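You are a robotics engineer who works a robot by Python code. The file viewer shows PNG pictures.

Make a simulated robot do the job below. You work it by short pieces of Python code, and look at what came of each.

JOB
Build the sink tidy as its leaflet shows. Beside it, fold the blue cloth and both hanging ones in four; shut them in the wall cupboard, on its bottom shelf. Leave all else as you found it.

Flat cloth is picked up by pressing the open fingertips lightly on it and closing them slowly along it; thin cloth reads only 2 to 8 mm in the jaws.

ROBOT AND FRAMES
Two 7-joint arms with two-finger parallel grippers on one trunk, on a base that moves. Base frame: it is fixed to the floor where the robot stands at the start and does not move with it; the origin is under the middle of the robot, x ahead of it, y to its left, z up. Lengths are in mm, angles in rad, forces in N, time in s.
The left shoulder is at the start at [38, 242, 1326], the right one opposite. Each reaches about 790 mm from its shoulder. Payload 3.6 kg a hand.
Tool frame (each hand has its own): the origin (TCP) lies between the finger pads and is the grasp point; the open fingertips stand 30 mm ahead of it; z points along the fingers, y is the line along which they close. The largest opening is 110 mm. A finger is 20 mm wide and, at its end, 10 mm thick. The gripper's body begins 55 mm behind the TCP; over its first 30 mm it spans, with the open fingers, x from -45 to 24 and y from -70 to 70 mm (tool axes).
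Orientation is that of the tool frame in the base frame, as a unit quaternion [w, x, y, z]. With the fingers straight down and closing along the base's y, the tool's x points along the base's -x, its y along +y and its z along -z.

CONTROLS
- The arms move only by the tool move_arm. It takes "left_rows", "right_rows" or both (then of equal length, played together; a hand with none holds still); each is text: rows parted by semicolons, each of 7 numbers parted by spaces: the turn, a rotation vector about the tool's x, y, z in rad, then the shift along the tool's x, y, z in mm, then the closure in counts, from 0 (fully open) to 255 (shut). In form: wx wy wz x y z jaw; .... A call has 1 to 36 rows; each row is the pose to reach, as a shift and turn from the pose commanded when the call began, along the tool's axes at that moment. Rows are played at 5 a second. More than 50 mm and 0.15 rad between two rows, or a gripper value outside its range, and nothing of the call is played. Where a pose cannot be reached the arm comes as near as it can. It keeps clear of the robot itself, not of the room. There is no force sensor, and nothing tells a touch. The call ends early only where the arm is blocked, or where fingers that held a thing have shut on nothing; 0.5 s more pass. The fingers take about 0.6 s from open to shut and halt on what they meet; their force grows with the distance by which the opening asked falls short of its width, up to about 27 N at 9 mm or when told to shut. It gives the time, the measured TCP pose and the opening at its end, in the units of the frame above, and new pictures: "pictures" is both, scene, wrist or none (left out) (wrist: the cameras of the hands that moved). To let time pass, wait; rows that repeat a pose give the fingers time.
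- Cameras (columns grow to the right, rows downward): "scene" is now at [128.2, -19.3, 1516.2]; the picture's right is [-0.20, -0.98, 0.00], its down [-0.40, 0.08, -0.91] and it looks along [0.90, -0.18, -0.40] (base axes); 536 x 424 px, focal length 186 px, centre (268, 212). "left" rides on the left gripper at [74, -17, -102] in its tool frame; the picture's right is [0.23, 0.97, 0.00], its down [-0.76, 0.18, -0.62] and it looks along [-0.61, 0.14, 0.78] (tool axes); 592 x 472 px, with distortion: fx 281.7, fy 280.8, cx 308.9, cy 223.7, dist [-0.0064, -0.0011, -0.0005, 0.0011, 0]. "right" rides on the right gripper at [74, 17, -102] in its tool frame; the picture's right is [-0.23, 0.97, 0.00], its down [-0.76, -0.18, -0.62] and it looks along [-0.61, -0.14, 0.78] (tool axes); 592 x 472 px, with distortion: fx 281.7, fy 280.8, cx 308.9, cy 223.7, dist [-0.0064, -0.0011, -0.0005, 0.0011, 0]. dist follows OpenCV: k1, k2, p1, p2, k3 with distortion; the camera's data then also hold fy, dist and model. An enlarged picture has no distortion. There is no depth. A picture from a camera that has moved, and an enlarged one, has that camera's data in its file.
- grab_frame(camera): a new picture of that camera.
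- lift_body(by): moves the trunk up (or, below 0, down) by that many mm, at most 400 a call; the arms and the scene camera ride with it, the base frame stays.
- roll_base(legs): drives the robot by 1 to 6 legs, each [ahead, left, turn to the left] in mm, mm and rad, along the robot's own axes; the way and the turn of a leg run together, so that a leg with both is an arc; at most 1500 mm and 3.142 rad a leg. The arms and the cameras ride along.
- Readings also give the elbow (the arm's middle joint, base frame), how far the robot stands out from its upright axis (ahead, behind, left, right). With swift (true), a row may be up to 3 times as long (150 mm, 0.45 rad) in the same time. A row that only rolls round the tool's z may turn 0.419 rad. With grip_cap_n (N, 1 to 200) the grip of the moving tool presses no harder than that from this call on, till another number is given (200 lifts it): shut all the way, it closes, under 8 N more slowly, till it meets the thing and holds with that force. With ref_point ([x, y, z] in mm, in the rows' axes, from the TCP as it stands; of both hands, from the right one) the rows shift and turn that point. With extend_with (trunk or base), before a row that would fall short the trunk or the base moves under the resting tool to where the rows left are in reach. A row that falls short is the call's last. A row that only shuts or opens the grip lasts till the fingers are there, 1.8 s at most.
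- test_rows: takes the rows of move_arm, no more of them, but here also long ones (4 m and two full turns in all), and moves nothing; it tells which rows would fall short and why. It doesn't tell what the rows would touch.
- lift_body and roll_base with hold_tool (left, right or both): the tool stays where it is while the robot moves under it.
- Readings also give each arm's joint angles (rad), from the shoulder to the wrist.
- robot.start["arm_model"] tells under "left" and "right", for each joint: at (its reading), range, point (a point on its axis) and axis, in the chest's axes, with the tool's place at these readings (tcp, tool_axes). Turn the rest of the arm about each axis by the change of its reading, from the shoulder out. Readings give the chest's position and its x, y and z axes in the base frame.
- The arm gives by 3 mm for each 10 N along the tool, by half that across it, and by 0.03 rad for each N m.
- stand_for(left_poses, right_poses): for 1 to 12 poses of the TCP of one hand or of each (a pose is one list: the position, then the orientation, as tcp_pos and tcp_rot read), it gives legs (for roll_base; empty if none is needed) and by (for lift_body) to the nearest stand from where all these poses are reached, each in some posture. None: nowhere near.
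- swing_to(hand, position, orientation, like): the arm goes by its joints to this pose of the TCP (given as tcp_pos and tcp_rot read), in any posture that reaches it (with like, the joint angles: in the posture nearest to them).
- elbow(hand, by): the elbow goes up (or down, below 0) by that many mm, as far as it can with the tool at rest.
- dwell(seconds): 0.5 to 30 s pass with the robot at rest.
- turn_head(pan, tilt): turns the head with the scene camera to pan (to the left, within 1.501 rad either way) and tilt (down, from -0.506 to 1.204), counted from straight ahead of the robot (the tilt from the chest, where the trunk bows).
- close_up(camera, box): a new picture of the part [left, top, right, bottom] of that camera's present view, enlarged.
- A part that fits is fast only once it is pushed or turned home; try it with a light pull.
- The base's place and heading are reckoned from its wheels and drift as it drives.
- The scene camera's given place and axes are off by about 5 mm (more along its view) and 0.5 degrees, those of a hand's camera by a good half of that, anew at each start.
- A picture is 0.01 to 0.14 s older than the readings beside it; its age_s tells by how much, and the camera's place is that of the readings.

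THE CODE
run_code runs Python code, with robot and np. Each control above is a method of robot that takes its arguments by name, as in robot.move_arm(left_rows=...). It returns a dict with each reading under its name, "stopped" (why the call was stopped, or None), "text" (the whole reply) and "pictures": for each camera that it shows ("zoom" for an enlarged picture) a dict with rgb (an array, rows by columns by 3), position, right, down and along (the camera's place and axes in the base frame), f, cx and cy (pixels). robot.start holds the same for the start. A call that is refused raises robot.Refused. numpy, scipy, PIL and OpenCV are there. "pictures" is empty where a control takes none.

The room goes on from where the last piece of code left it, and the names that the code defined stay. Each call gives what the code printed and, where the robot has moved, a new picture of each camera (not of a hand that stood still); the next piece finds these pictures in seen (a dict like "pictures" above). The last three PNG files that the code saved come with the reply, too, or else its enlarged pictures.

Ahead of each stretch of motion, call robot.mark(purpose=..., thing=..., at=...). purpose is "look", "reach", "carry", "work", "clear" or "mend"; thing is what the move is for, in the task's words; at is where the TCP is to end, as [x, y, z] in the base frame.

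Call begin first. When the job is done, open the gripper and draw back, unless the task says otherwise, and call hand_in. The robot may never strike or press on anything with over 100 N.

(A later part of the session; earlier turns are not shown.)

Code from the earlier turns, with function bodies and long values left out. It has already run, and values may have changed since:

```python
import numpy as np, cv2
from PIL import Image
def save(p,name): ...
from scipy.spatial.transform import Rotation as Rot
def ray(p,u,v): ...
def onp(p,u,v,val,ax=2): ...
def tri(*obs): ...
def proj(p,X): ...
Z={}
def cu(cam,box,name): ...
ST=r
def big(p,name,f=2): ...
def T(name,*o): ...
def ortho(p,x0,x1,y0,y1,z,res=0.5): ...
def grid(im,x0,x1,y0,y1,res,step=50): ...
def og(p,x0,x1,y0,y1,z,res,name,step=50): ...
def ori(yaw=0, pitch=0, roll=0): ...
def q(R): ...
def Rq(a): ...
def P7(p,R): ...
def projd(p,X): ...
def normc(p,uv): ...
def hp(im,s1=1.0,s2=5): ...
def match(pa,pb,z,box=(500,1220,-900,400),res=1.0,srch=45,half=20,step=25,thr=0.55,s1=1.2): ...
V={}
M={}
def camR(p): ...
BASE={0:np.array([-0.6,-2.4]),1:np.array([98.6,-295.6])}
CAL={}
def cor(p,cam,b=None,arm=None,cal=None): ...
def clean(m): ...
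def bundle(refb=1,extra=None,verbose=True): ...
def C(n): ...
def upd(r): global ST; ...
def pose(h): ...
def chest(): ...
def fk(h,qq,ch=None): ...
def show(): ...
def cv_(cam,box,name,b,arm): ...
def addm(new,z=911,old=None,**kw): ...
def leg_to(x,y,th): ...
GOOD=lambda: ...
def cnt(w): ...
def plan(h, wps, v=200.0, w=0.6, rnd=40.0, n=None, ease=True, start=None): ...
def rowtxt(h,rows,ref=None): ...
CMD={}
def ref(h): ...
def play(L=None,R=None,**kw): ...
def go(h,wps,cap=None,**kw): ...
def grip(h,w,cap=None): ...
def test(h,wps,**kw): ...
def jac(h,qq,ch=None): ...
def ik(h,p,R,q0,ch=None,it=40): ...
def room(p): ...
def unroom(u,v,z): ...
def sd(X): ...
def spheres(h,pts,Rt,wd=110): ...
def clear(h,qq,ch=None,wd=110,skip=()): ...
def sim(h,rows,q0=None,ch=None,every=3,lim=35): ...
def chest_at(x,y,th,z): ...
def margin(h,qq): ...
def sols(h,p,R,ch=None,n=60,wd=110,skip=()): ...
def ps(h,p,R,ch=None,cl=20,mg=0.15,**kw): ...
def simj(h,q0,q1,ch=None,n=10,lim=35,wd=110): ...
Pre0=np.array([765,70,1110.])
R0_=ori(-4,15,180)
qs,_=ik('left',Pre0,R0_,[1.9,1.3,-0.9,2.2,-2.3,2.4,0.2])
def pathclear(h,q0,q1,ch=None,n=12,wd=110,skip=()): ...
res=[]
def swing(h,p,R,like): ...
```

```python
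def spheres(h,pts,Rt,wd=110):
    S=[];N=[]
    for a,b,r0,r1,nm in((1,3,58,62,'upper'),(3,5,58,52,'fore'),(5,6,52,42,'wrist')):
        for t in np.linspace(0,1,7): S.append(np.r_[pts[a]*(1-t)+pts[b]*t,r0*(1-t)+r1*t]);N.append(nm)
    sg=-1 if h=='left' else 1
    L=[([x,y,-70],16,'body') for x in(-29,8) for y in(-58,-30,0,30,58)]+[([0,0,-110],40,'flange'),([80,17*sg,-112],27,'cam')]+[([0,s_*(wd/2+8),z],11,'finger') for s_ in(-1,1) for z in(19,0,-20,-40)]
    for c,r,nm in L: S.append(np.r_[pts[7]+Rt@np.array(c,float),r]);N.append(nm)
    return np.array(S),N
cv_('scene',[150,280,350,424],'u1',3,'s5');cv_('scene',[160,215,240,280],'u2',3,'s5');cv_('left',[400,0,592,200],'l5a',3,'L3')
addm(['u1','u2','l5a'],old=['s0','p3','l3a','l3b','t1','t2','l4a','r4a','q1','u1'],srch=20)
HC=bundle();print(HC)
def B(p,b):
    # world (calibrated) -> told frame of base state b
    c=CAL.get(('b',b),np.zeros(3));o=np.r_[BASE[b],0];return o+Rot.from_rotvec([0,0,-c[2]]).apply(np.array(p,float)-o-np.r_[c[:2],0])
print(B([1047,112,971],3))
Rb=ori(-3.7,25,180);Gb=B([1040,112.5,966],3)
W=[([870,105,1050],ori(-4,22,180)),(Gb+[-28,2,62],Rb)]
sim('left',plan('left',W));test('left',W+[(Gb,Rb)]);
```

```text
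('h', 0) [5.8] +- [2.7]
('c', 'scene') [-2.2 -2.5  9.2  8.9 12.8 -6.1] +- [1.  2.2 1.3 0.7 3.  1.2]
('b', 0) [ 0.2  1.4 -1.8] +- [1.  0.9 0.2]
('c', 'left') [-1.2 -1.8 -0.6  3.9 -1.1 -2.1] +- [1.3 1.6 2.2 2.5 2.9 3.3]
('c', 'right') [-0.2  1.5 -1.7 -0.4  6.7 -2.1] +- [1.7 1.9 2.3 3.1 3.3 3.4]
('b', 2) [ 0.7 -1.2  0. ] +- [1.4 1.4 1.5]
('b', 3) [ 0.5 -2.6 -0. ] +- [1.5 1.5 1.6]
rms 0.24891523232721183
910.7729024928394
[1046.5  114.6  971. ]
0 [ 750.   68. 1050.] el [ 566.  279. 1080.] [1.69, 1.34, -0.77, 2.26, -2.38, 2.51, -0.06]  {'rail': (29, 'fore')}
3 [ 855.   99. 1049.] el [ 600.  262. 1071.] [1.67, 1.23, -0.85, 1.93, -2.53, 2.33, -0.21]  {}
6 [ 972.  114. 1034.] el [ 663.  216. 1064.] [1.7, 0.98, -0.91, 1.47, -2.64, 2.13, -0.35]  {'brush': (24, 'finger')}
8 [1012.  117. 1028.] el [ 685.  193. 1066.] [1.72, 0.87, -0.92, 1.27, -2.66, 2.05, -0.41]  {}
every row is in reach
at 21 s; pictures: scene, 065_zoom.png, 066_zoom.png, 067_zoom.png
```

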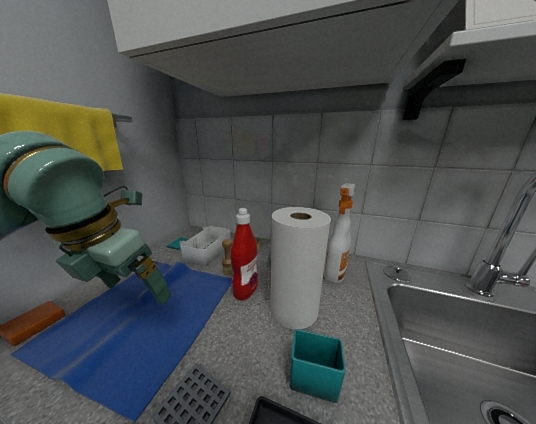

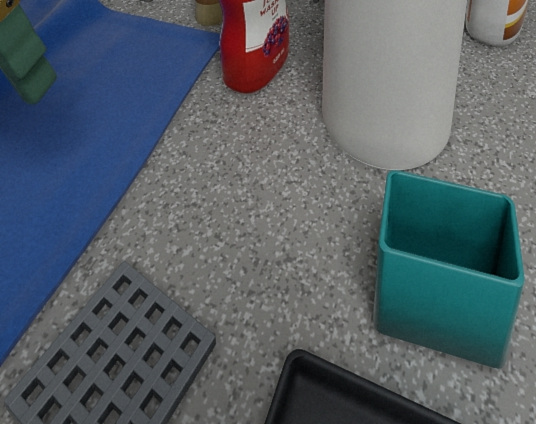

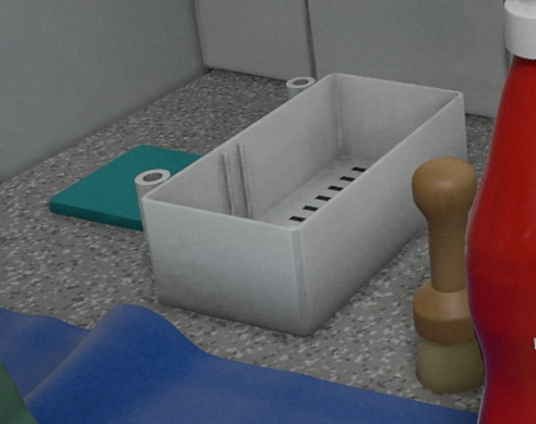

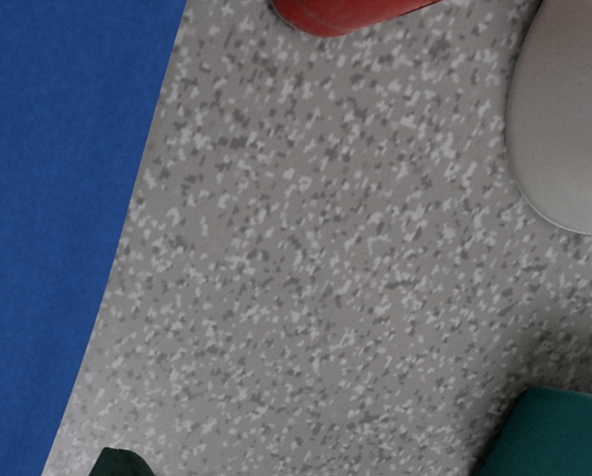

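```python
robot.mark(purpose='reach',thing='basket',at=Gb.tolist())
go('left',W,v=220);show()
cv_('left',[150,0,480,260],'l6a',3,'L4');cv_('left',[0,0,250,240],'l6b',3,'L4')
def Cc(n): return cor(V[n][0],V[n][1])
og(Cc('l6a'),950,1150,20,220,971,0.22,'a',step=20);
```

```text
left [1011.3  117.4 1028.4] z [0.416, -0.023, -0.909] y [-0.065, -0.998, -0.004] w 110.0 elbow [681.0, 196.9, 1078.1] q [1.8, 0.9, -1.04, 1.26, -2.56, 1.99, -0.36]
right [ 697.5 -522.4 1117.7] z [-0.002, 0.0, -1.0] y [0.096, 0.995, -0.0] w 110.0 elbow [535.2, -741.0, 1210.1] q [2.59, 0.94, -1.66, 1.98, -1.83, 2.37, -2.91]
t 22.7 base [309.6, -242.6, -0.094] chest [407.2, -250.4, 1076.5] bow 0.267 trunk [-190.0, 573.0] out [710.0, 320.0, 540.0, 540.0] head [0.351, 0.353]
at 23 s; pictures: scene, left, a.png
```

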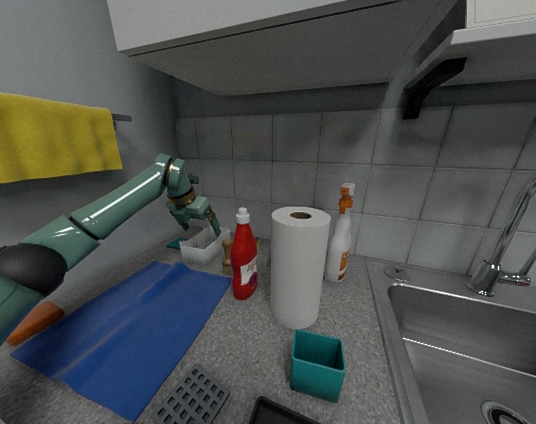

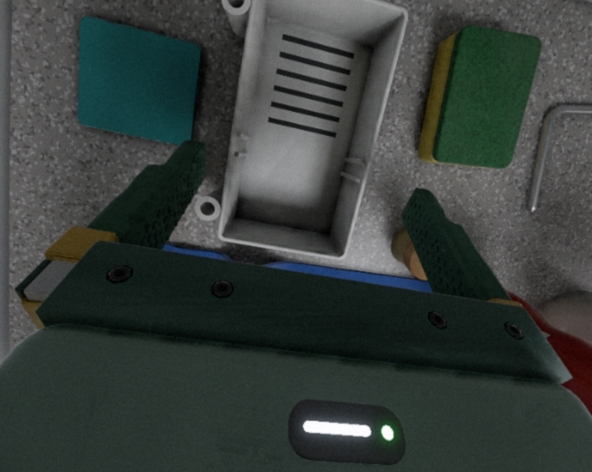

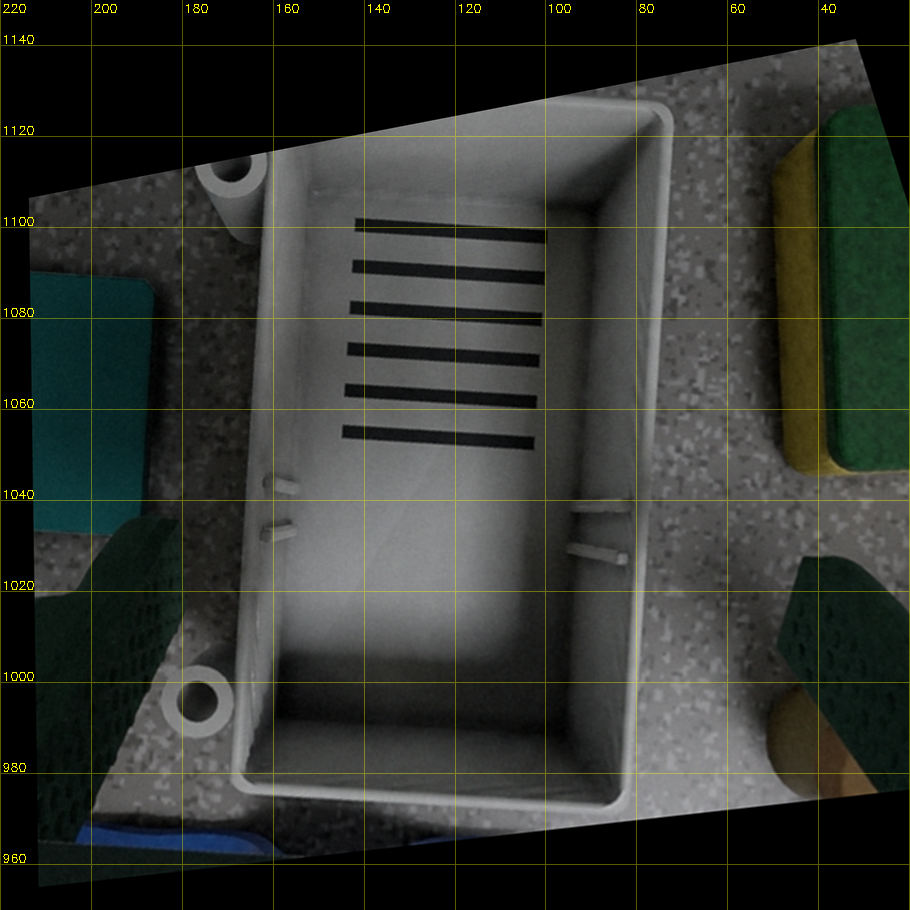

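```python
def totool(p,h):
    t,R=pose(h);o=dict(p);Rm=R.inv().as_matrix();o['position']=Rm@(p['position']-t)
    for k in('right','down','along'): o[k]=Rm@p[k]
    return o
def overlay(p,polys,name,f=2,col=(255,255,0)):
    im=cv2.resize(p['rgb'],None,fx=f,fy=f,interpolation=cv2.INTER_CUBIC)
    for P in polys:
        uv=(projd(p,np.array(P,float))+0.5)*f-0.5
        if len(uv)==1: cv2.circle(im,tuple(uv[0].round().astype(int).tolist()),3,col,1)
        else: cv2.polylines(im,[(uv*16).round().astype(np.int32)],False,col,1,cv2.LINE_AA,4)
    if name: Image.fromarray(im).save(name+'.png')
    return im
def bright(p,g=0.6):
    o=dict(p);o['rgb']=(255*(p['rgb']/255.)**g).astype('u1');return o
FT={}
ims=[]
for nm,box in(('a',[150,125,250,215]),('b',[380,170,480,260])):
    p=robot.close_up(camera='left',box=box)['pictures']['zoom'];FT['left',nm]=totool(p,'left')
    pt=cor(FT['left',nm],'left')
    ims.append(overlay(bright(pt,0.5),[[[10,s_*55,-20],[10,s_*55,30],[-10,s_*55,30],[-10,s_*55,-20]] for s_ in(-1,1)]+[[[10,s_*55,30],[10,s_*65,30],[10,s_*65,0]] for s_ in(-1,1)],None,f=1))
Image.fromarray(np.hstack(ims)).save('a.png')
addm(['l6a','l6b'],old=['s0','t1','u2','h3','p1','l4b','t3'],srch=20)
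print([ (k,len(m[0])) for k,m in M.items() if k[0] in('l6a','l6b')])
og(Cc('l6b'),1010,1130,180,300,917.5,0.15,'b',step=20);
```

```text
[]
at 23 s; pictures: a.png, b.png
```

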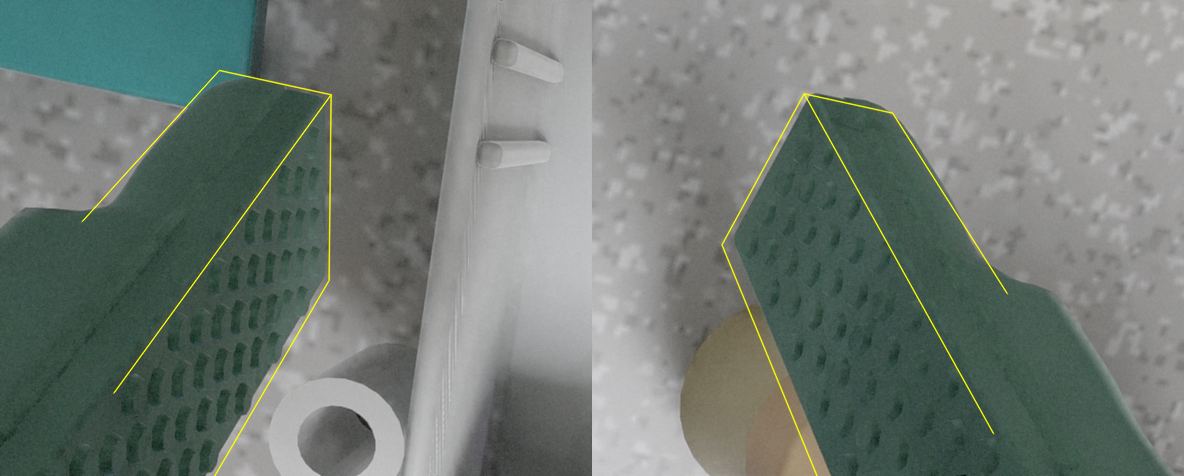

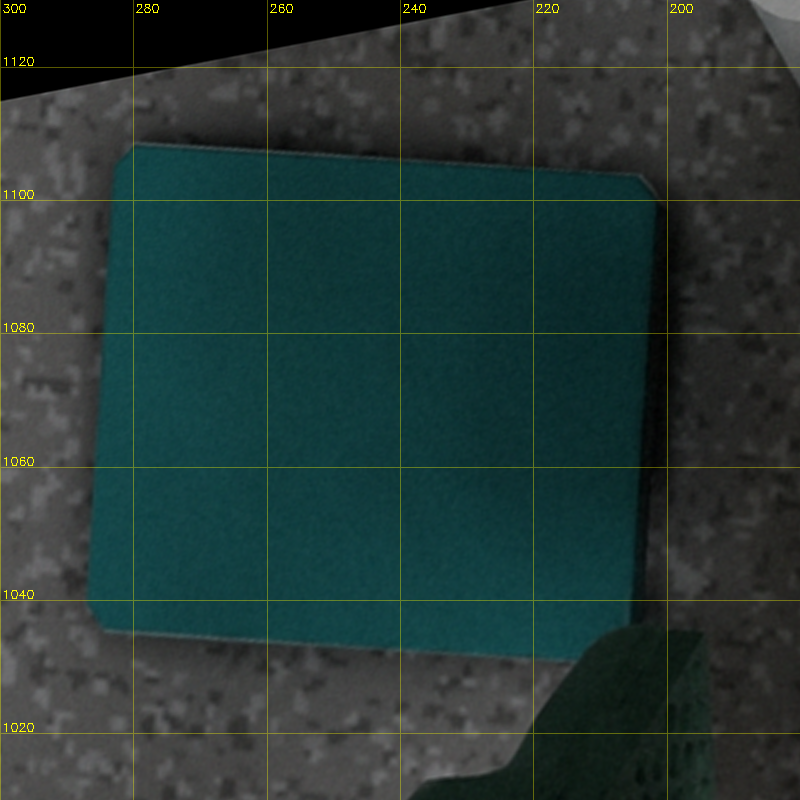

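```python
cv_('left',[400,10,592,230],'l6c',3,'L4')
Rb=ori(-3.5,25,180);Gb=np.array([1044,120.9,966.])
robot.mark(purpose='reach',thing='basket',at=Gb.tolist())
go('left',[(Gb+[-14,1,32],Rb),(Gb,Rb)],v=110)
grip('left',70,cap=20);show()
cv_('left',[130,0,500,280],'l7a',3,'L5')
big(Z['l7a'],'a');og(Cc('l6c'),980,1160,-200,40,915,0.25,'b',step=20);
```

```text
left width 89.8
left [1043.9  121.5  966. ] z [0.421, -0.018, -0.907] y [-0.056, -0.998, -0.006] w 89.8 elbow [692.9, 182.0, 1050.0] q [1.68, 0.83, -1.01, 1.13, -2.54, 1.8, -0.33]
right [ 697.5 -522.4 1117.7] z [-0.002, 0.0, -1.0] y [0.096, 0.995, -0.0] w 110.0 elbow [535.2, -741.0, 1210.1] q [2.59, 0.94, -1.66, 1.98, -1.83, 2.37, -2.91]
t 25.9 base [309.6, -242.6, -0.094] chest [407.2, -250.4, 1076.5] bow 0.267 trunk [-190.0, 573.0] out [740.0, 320.0, 530.0, 540.0] head [0.351, 0.353]
at 26 s; pictures: scene, left, a.png, b.png
```

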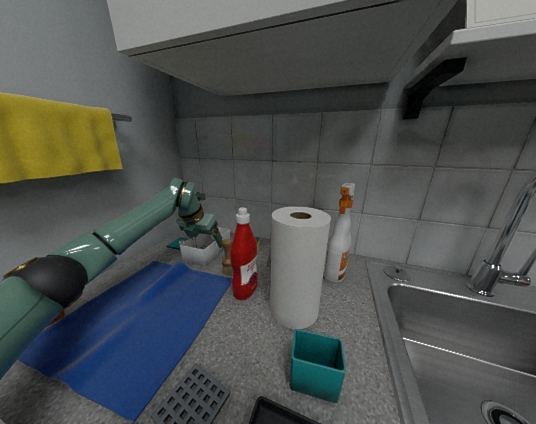

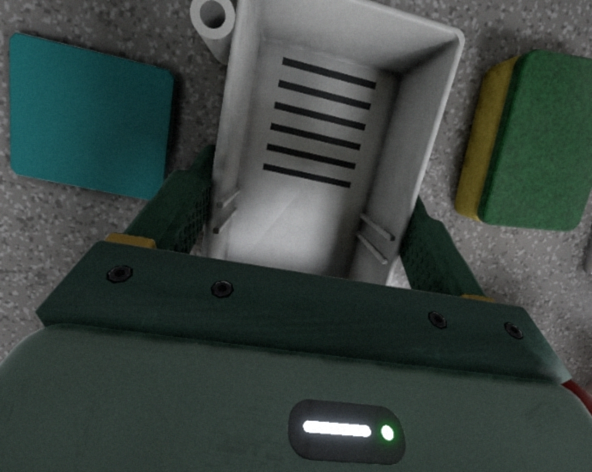

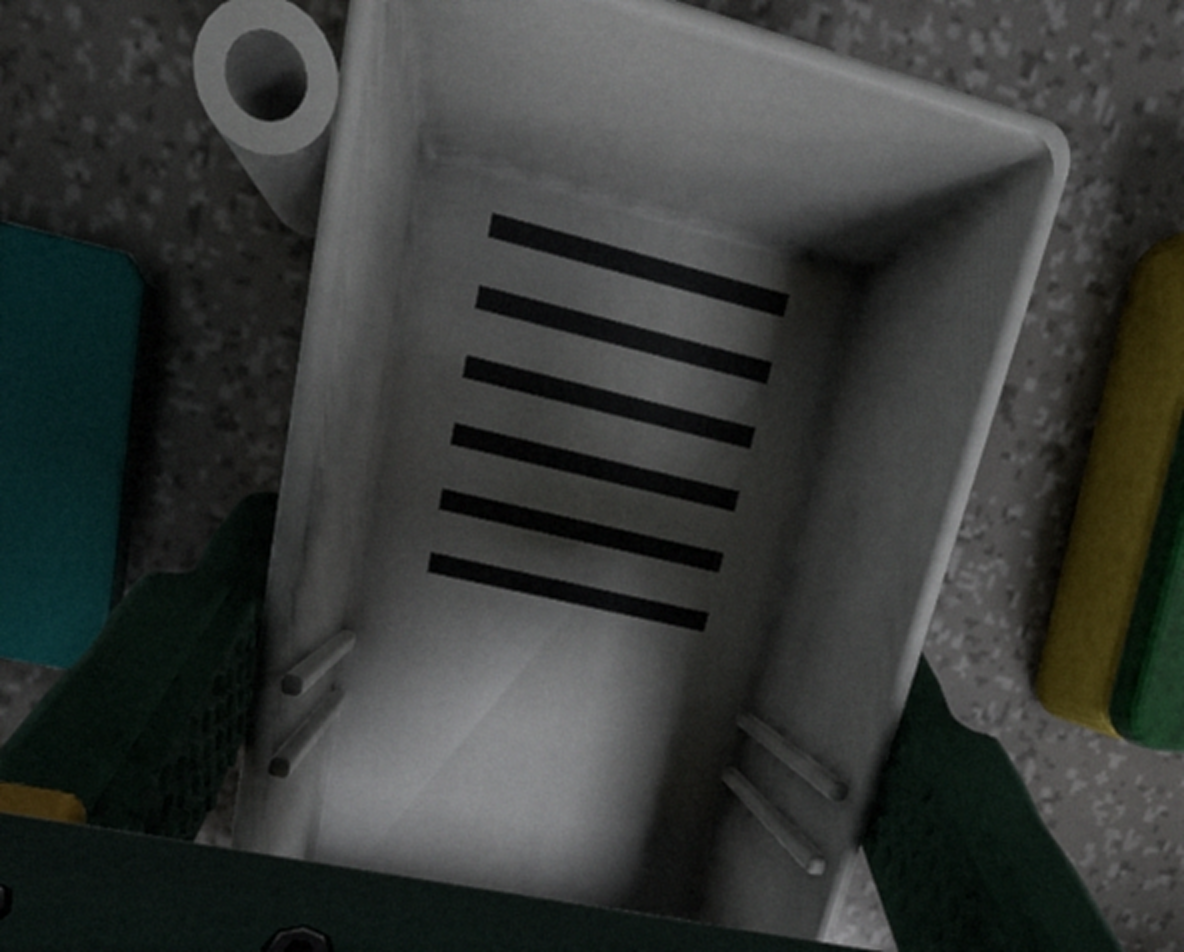

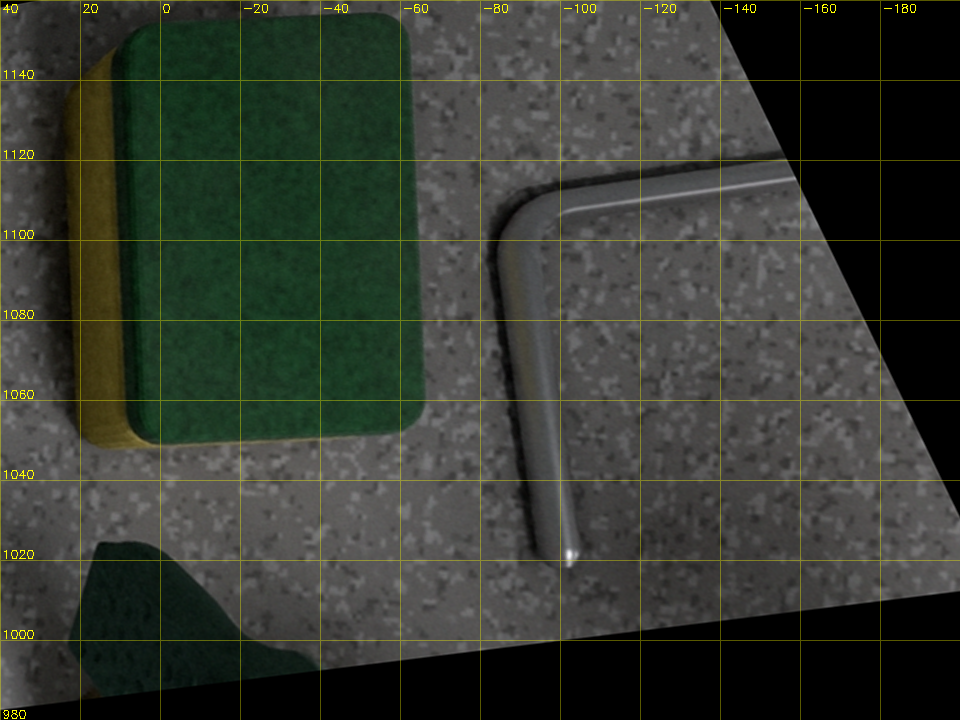

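```python
def height(pa,pb,z,box,res=0.4,**kw):
    m=match(pa,pb,z,box=box,res=res,**{'srch':25,'half':25,'step':20,**kw})
    if m is None: return None
    H=[]
    for a,b in zip(m[0],m[1]):
        X,e=tri((dict(pa,dist=None,f=1,fy=1,cx=0,cy=0),*a),(dict(pb,dist=None,f=1,fy=1,cx=0,cy=0),*b));H.append(np.r_[X,e[0]])
    H=np.array(H);print('n',len(H),'z',np.percentile(H[:,2],[25,50,75]),'miss',np.median(H[:,3]).round(2));return H
cv_('left',[0,0,250,260],'l7b',3,'L5');cv_('left',[400,0,592,290],'l7c',3,'L5')
height(Cc('l6b'),Cc('l7b'),911,(950,1160,150,330));height(Cc('l6c'),Cc('l7c'),911,(950,1160,-120,80));
a,b=Cc('l6a'),Cc('l7a')
Image.fromarray(np.hstack([grid(ortho(bright(p),970,1140,60,190,968,0.22),970,1140,60,190,0.22,20) for p in (a,b)])).save('a.png')
Rp=ori(-95,25,180);TR=B([644.5,-255.5,966+3],3);print(TR)
Gp=TR+[0.6,7.5,0]
W=[(Gb+[-4,0,45],Rb),([900,108,1012],ori(-6,25,180)),([800,70,1012],ori(-25,25,180)),([735,-40,1012],ori(-65,25,180)),([665,-170,1012],Rp),(Gp+[0,0,35],Rp)]
sim('left',plan('left',W+[(Gp,Rp)]));test('left',W+[(Gp,Rp)]);
```

```text
n 15 z [911.2 911.2 911.2] miss 0.04
n 33 z [908.1 908.3 908.5] miss 0.31
[ 644.  -252.9  969. ]
0 [1043.  121.  975.] el [ 695.  181. 1055.] [1.7, 0.83, -1.02, 1.13, -2.54, 1.82, -0.34]  {}
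3 [ 969.  114. 1012.] el [ 650.  228. 1062.] [1.7, 1.04, -1.0, 1.52, -2.51, 1.98, -0.25]  {}
6 [ 857.   92. 1012.] el [ 574.  275. 1063.] [1.57, 1.32, -0.87, 2.01, -2.3, 1.97, -0.16]  {}
9 [ 785.   45. 1012.] el [ 541.  288. 1071.] [1.52, 1.44, -0.8, 2.26, -2.04, 1.86, -0.27]  {'wall': (30, 'upper')}
12 [ 752.  -11. 1012.] el [ 567.  279. 1065.] [1.54, 1.34, -0.79, 2.34, -1.93, 1.86, -0.43]  {}
15 [ 713.  -81. 1012.] el [ 625.  246. 1054.] [1.6, 1.13, -0.81, 2.42, -1.88, 1.91, -0.51]  {}
18 [ 667. -170. 1011.] el [ 706.  165. 1051.] [1.68, 0.76, -0.91, 2.43, -1.89, 1.93, -0.49]  {}
21 [ 645. -245.  979.] el [ 744.   85. 1038.] [1.67, 0.48, -1.08, 2.42, -2.1, 1.87, -0.25]  {}
22 [ 645. -245.  969.] el [ 743.   87. 1032.] [1.65, 0.49, -1.1, 2.43, -2.13, 1.85, -0.25]  {}
every row is in reach
at 26 s; pictures: scene, a.png
```

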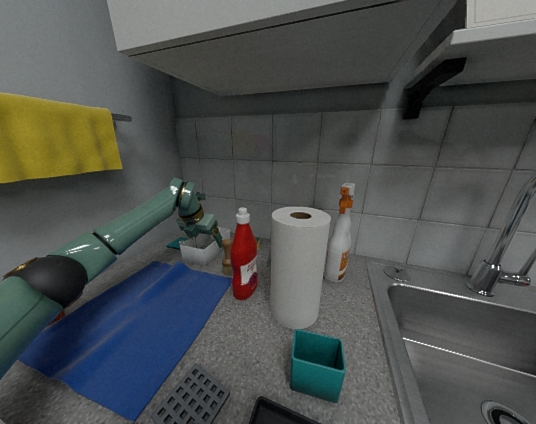

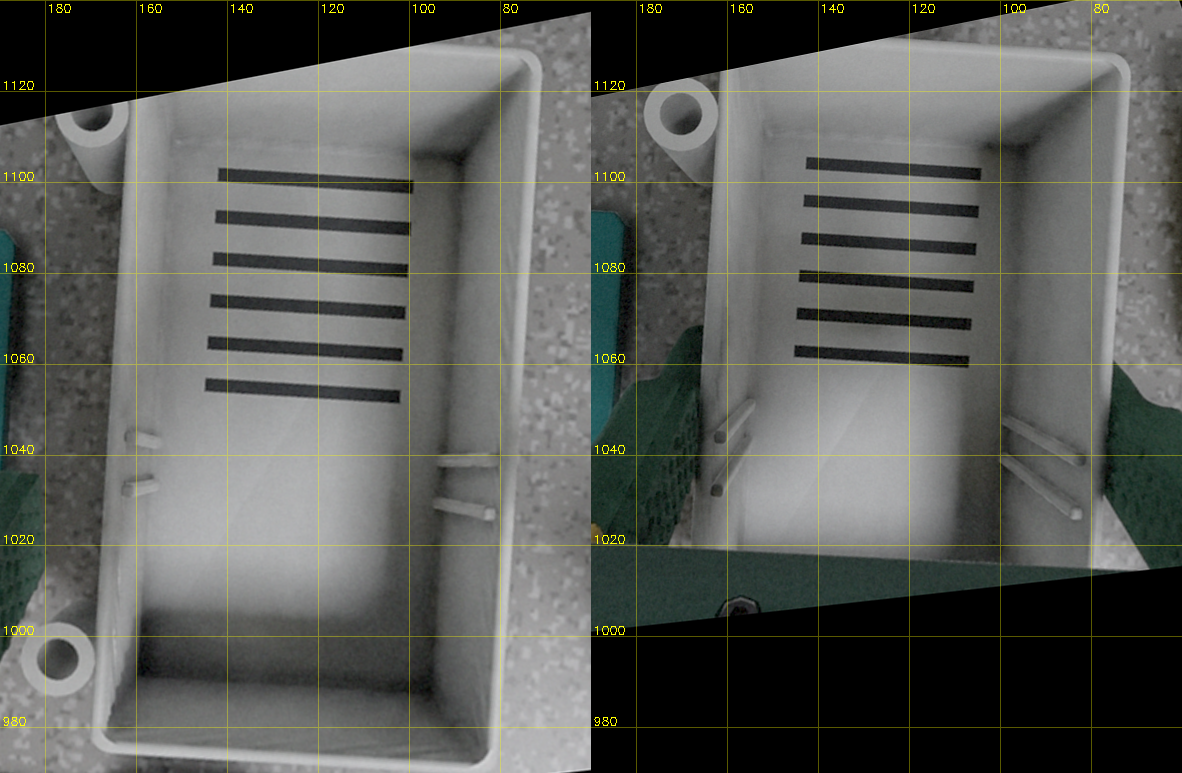

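```python
BK=(Rb.inv().apply(np.array([1051,120.7,968.])-pose('left')[0]), pose('left')[1].inv()*Rot.from_euler('z',-3.5,degrees=True))
robot.mark(purpose='carry',thing='basket',at=Gp.tolist())
upd(robot.turn_head(pan=0.05,tilt=0.8))
cv_('scene',[170,170,370,330],'v1',3,'s6')
og(Cc('v1'),580,720,-360,-150,925,0.22,'a',step=20);
go('left',W,v=220,w=0.7);show()
```

```text
left [ 645.1 -246.  1003.8] z [-0.034, -0.416, -0.909] y [-0.996, 0.085, -0.001] w 89.8 elbow [747.0, 80.0, 1058.8] q [1.74, 0.47, -1.04, 2.39, -2.03, 1.89, -0.24]
right [ 697.4 -522.5 1117.6] z [-0.002, 0.0, -1.0] y [0.096, 0.995, -0.0] w 110.0 elbow [535.2, -741.0, 1210.1] q [2.59, 0.94, -1.66, 1.98, -1.83, 2.37, -2.91]
t 31.7 base [309.6, -242.6, -0.094] chest [407.1, -250.5, 1076.5] bow 0.267 trunk [-190.0, 573.0] out [470.0, 320.0, 430.0, 540.0] head [0.051, 0.799]
at 32 s; pictures: scene, left, a.png
```

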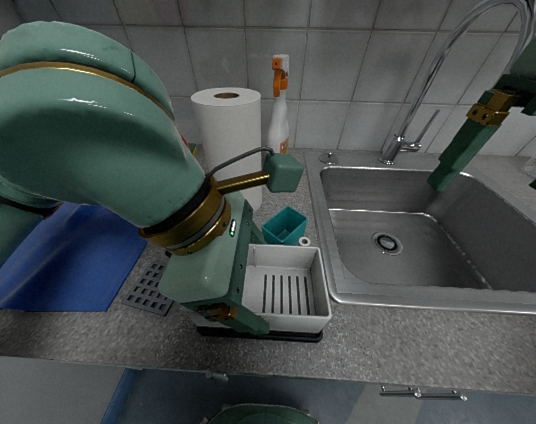

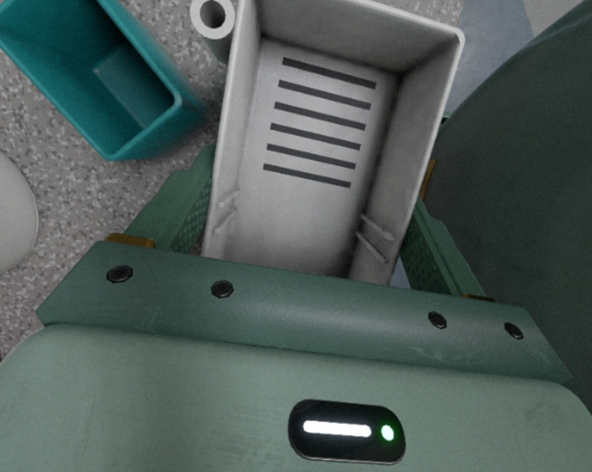

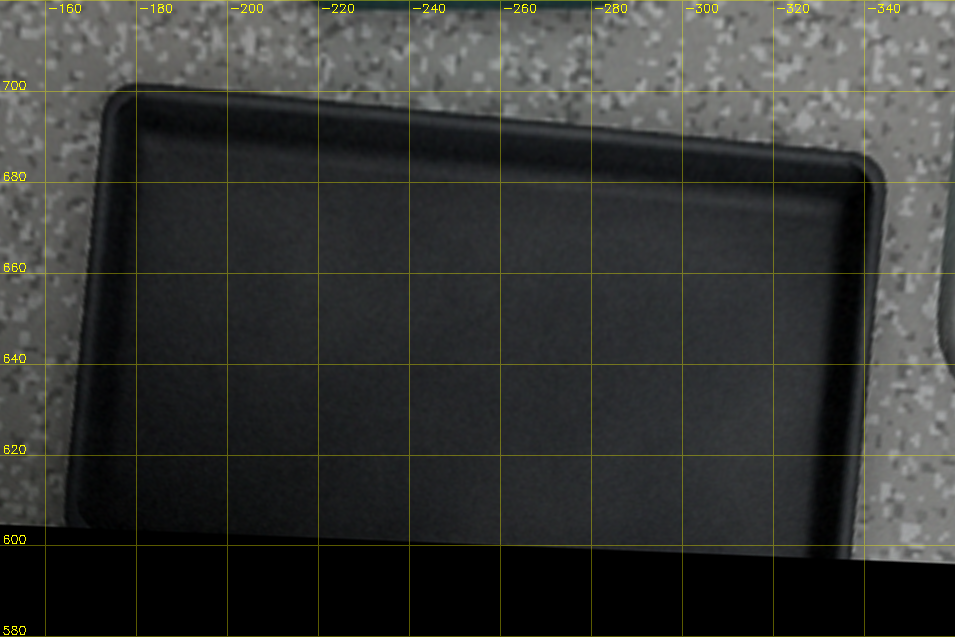

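```python
cv_('scene',[180,215,350,350],'v2',3,'s6');cv_('left',[0,40,230,300],'l8a',3,'L6')
addm(['v1','v2','l8a'],old=['l3a','l4a','u1','r4a','l5a','t2','v1','q1'],srch=20,step=15,half=15)
print([(k,len(m[0])) for k,m in M.items() if k[0] in('v1','v2','l8a')])
HC=bundle(verbose=False);print(HC,CAL['a','L6'],CAL['b',3])
def rect(c,R,a,b,dz=0): return [np.array(c)+R.apply([sx*a/2,sy*b/2,dz]) for sx,sy in((1,1),(1,-1),(-1,-1),(-1,1),(1,1))]
t,R=pose('left');cb=t+R.apply(BK[0]);Rk=R*BK[1];print('basket told',cb,Rk.as_euler('zyx',degrees=True))
pv=Cc('v2')
overlay(bright(pv),[rect(cb,Rk,158,90),rect(cb,Rk,158,90,-58),rect(B([644.5,-255.5,925],3),Rot.from_euler('z',-95,degrees=True),172,104)],'a')
og(C('l3a'),580,720,-360,-150,925,0.22,'b',step=20);
```

```text
[(('v1', 'l3a'), 118), (('v1', 'l4a'), 108), (('v1', 'u1'), 116), (('v1', 'r4a'), 42), (('v1', 'l5a'), 59), (('v1', 't2'), 142), (('v1', 'q1'), 146), (('l8a', 'l3a'), 8), (('l8a', 'l4a'), 16), (('l8a', 'u1'), 9), (('l8a', 'r4a'), 7), (('l8a', 'l5a'), 6), (('l8a', 't2'), 14), (('l8a', 'v1'), 5), (('l8a', 'q1'), 5)]
910.5990094335377 [-1.5  1.8  0.6  0.   0.  -0. ] [ 1.  -1.6 -0. ]
basket told [ 644.1 -253.1 1005.8] [-95.2   0.3   0.3]
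at 32 s; pictures: a.png, b.png
```

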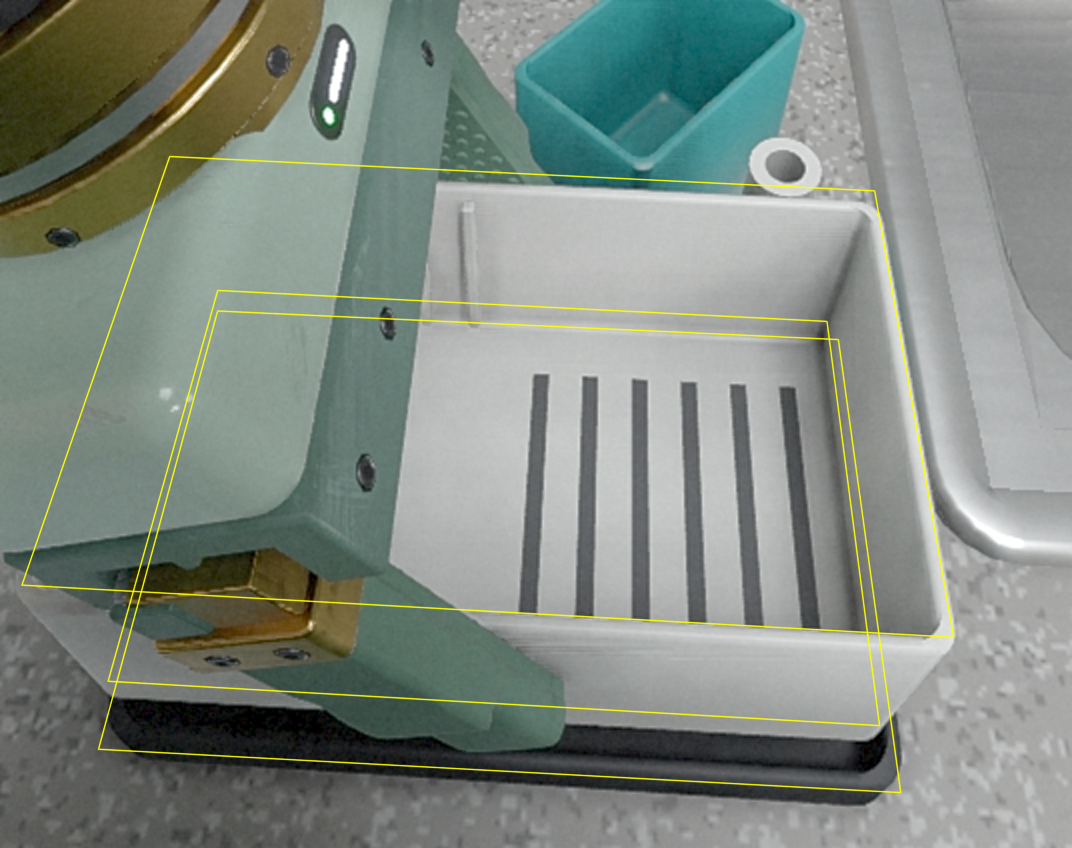

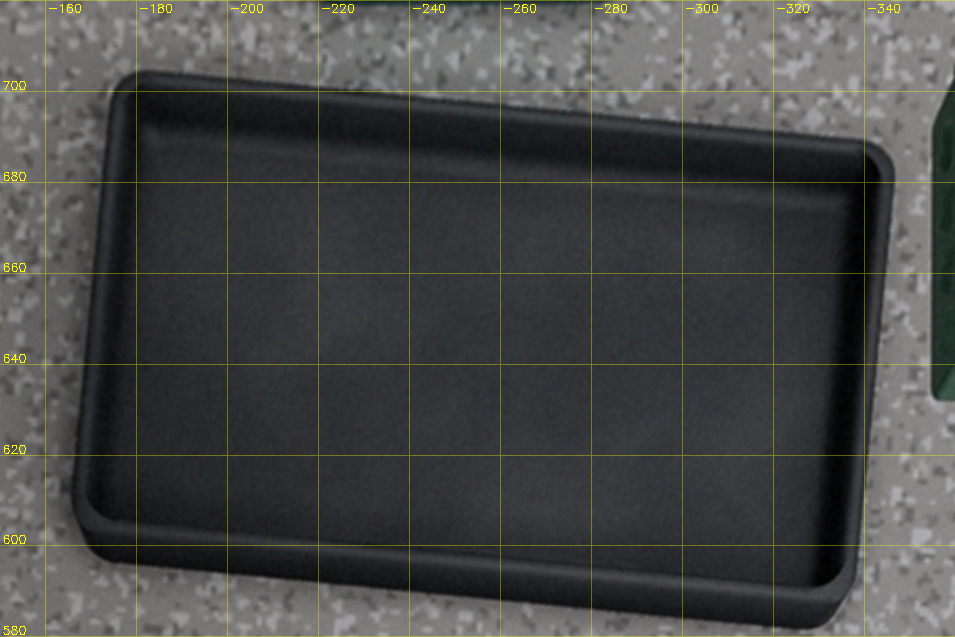

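```python
a=grid(ortho(bright(Cc('v1')),580,720,-360,-150,925,0.25),580,720,-360,-150,0.25,10)
b=grid(ortho(Cc('v2'),580,720,-360,-150,1006,0.25),580,720,-360,-150,0.25,10)
c=grid(ortho(bright(Cc('v2')),580,720,-360,-150,925,0.25),580,720,-360,-150,0.25,10)
Image.fromarray(np.vstack([a,b])).save('a.png');Image.fromarray(c).save('b.png')
print(T('sock',(Cc('v2'),785/2,166/2),(Cc('l7a'),266/2,75/2)) if 0 else '')
sk=onp(Cc('l7a'),266/2,75/2,968);t5_=Z['l7a']
skt=Rb.inv().apply(sk-np.array([1043.9,121.5,966.]));print(t+R.apply(skt),onp(Cc('v2'),785/2,166/2,1006))
```

```text
[ 691.8 -317.9 1005.5] [ 688.3 -317.  1006. ]
at 32 s; pictures: a.png, b.png
```

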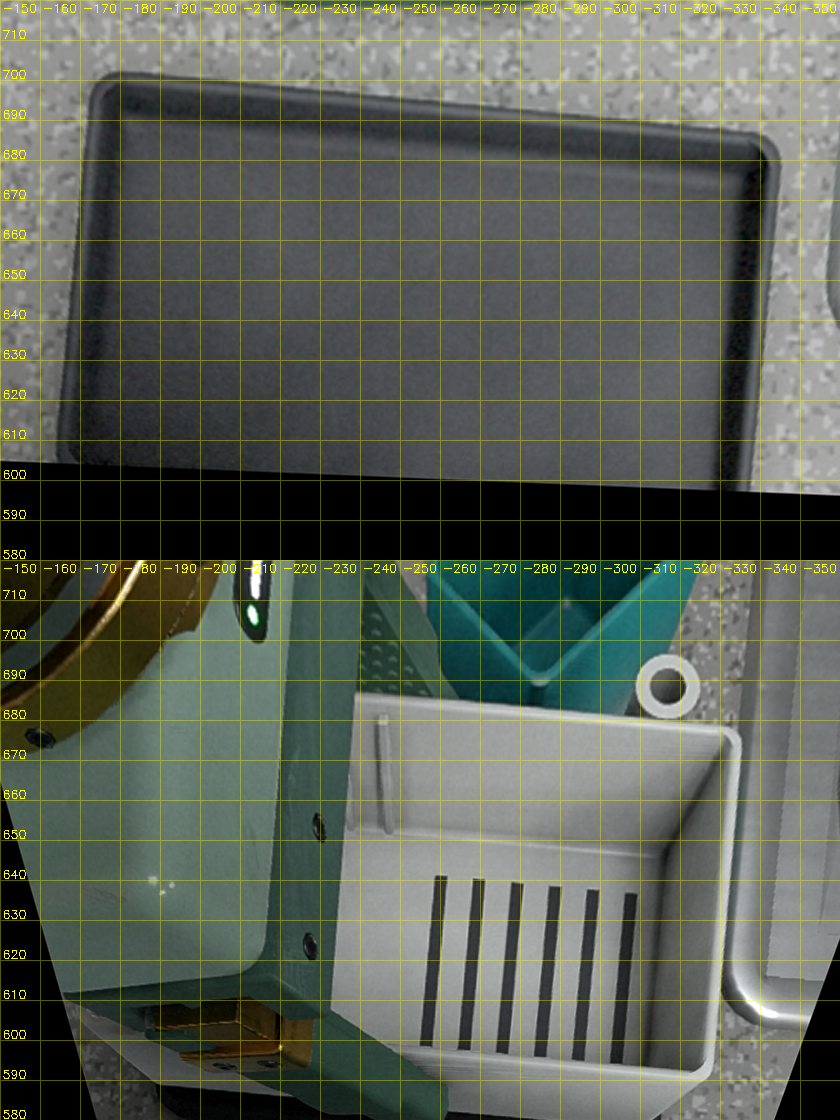

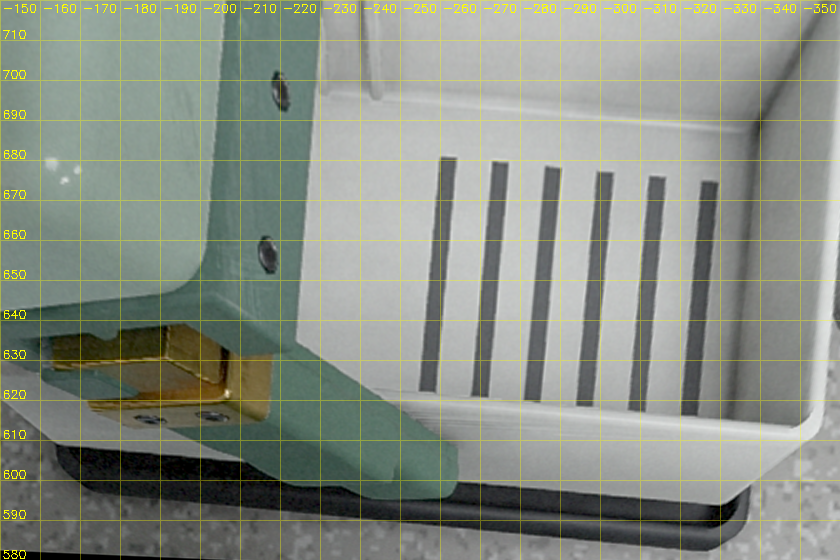

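```python
Gp=np.array([645.1+2.5,-246-2.2,969.]);Rp=ref('left')[1]
robot.mark(purpose='carry',thing='basket',at=Gp.tolist())
go('left',[(Gp+[0,0,20],Rp),(Gp,Rp)],v=50,rnd=5);show()
cv_('scene',[180,215,350,350],'v3',3,'s6');big(bright(Z['v3']),'a')
```

```text
off left [-1.4  0.   6.8] 0.033
left [ 646.2 -248.2  975.8] z [-0.01, -0.43, -0.903] y [-0.996, 0.088, -0.032] w 92.6 elbow [743.9, 86.0, 1042.0] q [1.69, 0.49, -1.11, 2.43, -2.12, 1.84, -0.24]
right [ 695.4 -522.4 1118.4] z [0.0, 0.0, -1.0] y [0.096, 0.995, 0.0] w 110.0 elbow [535.1, -742.0, 1210.0] q [2.58, 0.95, -1.66, 1.98, -1.83, 2.37, -2.91]
t 33.4 base [309.6, -242.6, -0.094] chest [405.6, -250.4, 1076.4] bow 0.266 trunk [-190.0, 573.0] out [460.0, 320.0, 440.0, 540.0] head [0.051, 0.799]
at 33 s; pictures: scene, left, a.png
```

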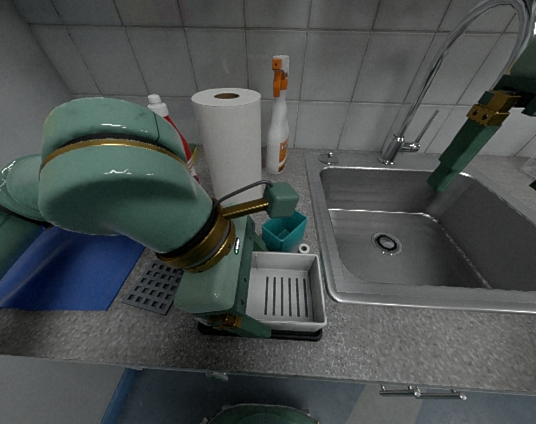

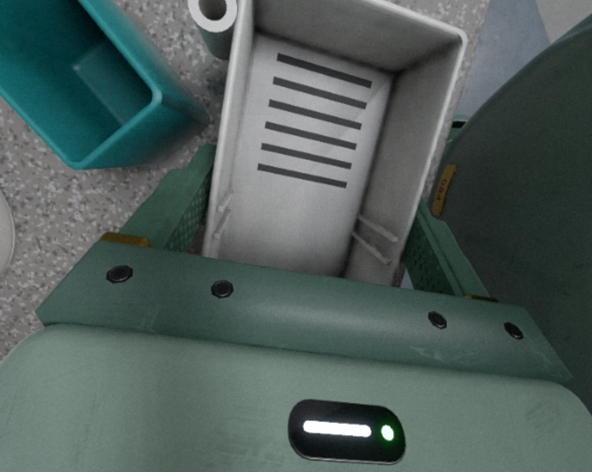

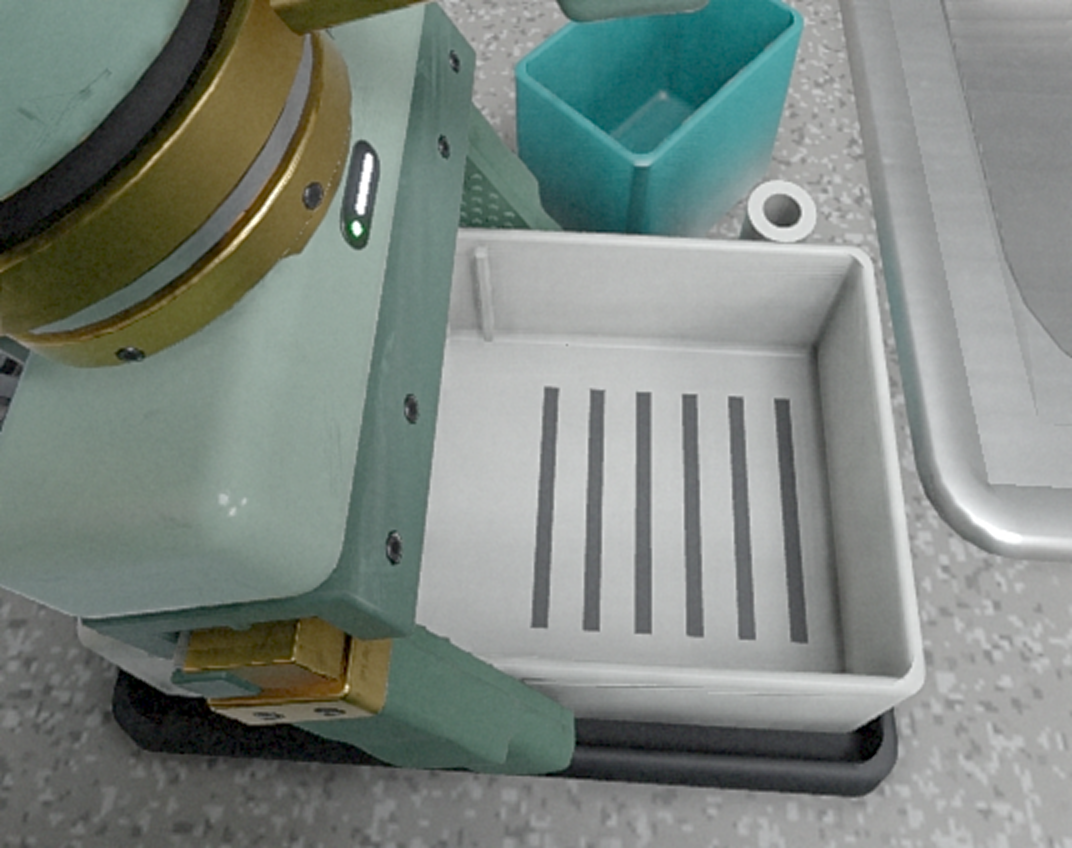

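```python
robot.mark(purpose='mend',thing='basket',at=[644,-248,984])
go('left',[([646,-248.2,984],Rp)],v=40);show()
cv_('scene',[180,215,350,350],'v4',3,'s6');big(bright(Z['v4']),'a')
cv_('scene',[285,295,345,345],'v5',3,'s6');big(bright(Z['v5'],0.5),'b')
```

```text
left [ 647.  -248.8  983.4] z [-0.031, -0.421, -0.906] y [-0.997, 0.08, -0.003] w 92.4 elbow [745.0, 83.0, 1046.1] q [1.7, 0.48, -1.09, 2.4, -2.08, 1.85, -0.23]
right [ 697.  -522.5 1118.1] z [-0.002, 0.0, -1.0] y [0.096, 0.995, -0.0] w 110.0 elbow [535.1, -742.0, 1210.0] q [2.59, 0.94, -1.66, 1.98, -1.83, 2.37, -2.91]
t 34.7 base [309.7, -242.6, -0.094] chest [407.4, -250.7, 1076.4] bow 0.268 trunk [-190.0, 573.0] out [470.0, 320.0, 430.0, 540.0] head [0.051, 0.799]
at 35 s; pictures: scene, left, a.png, b.png
```

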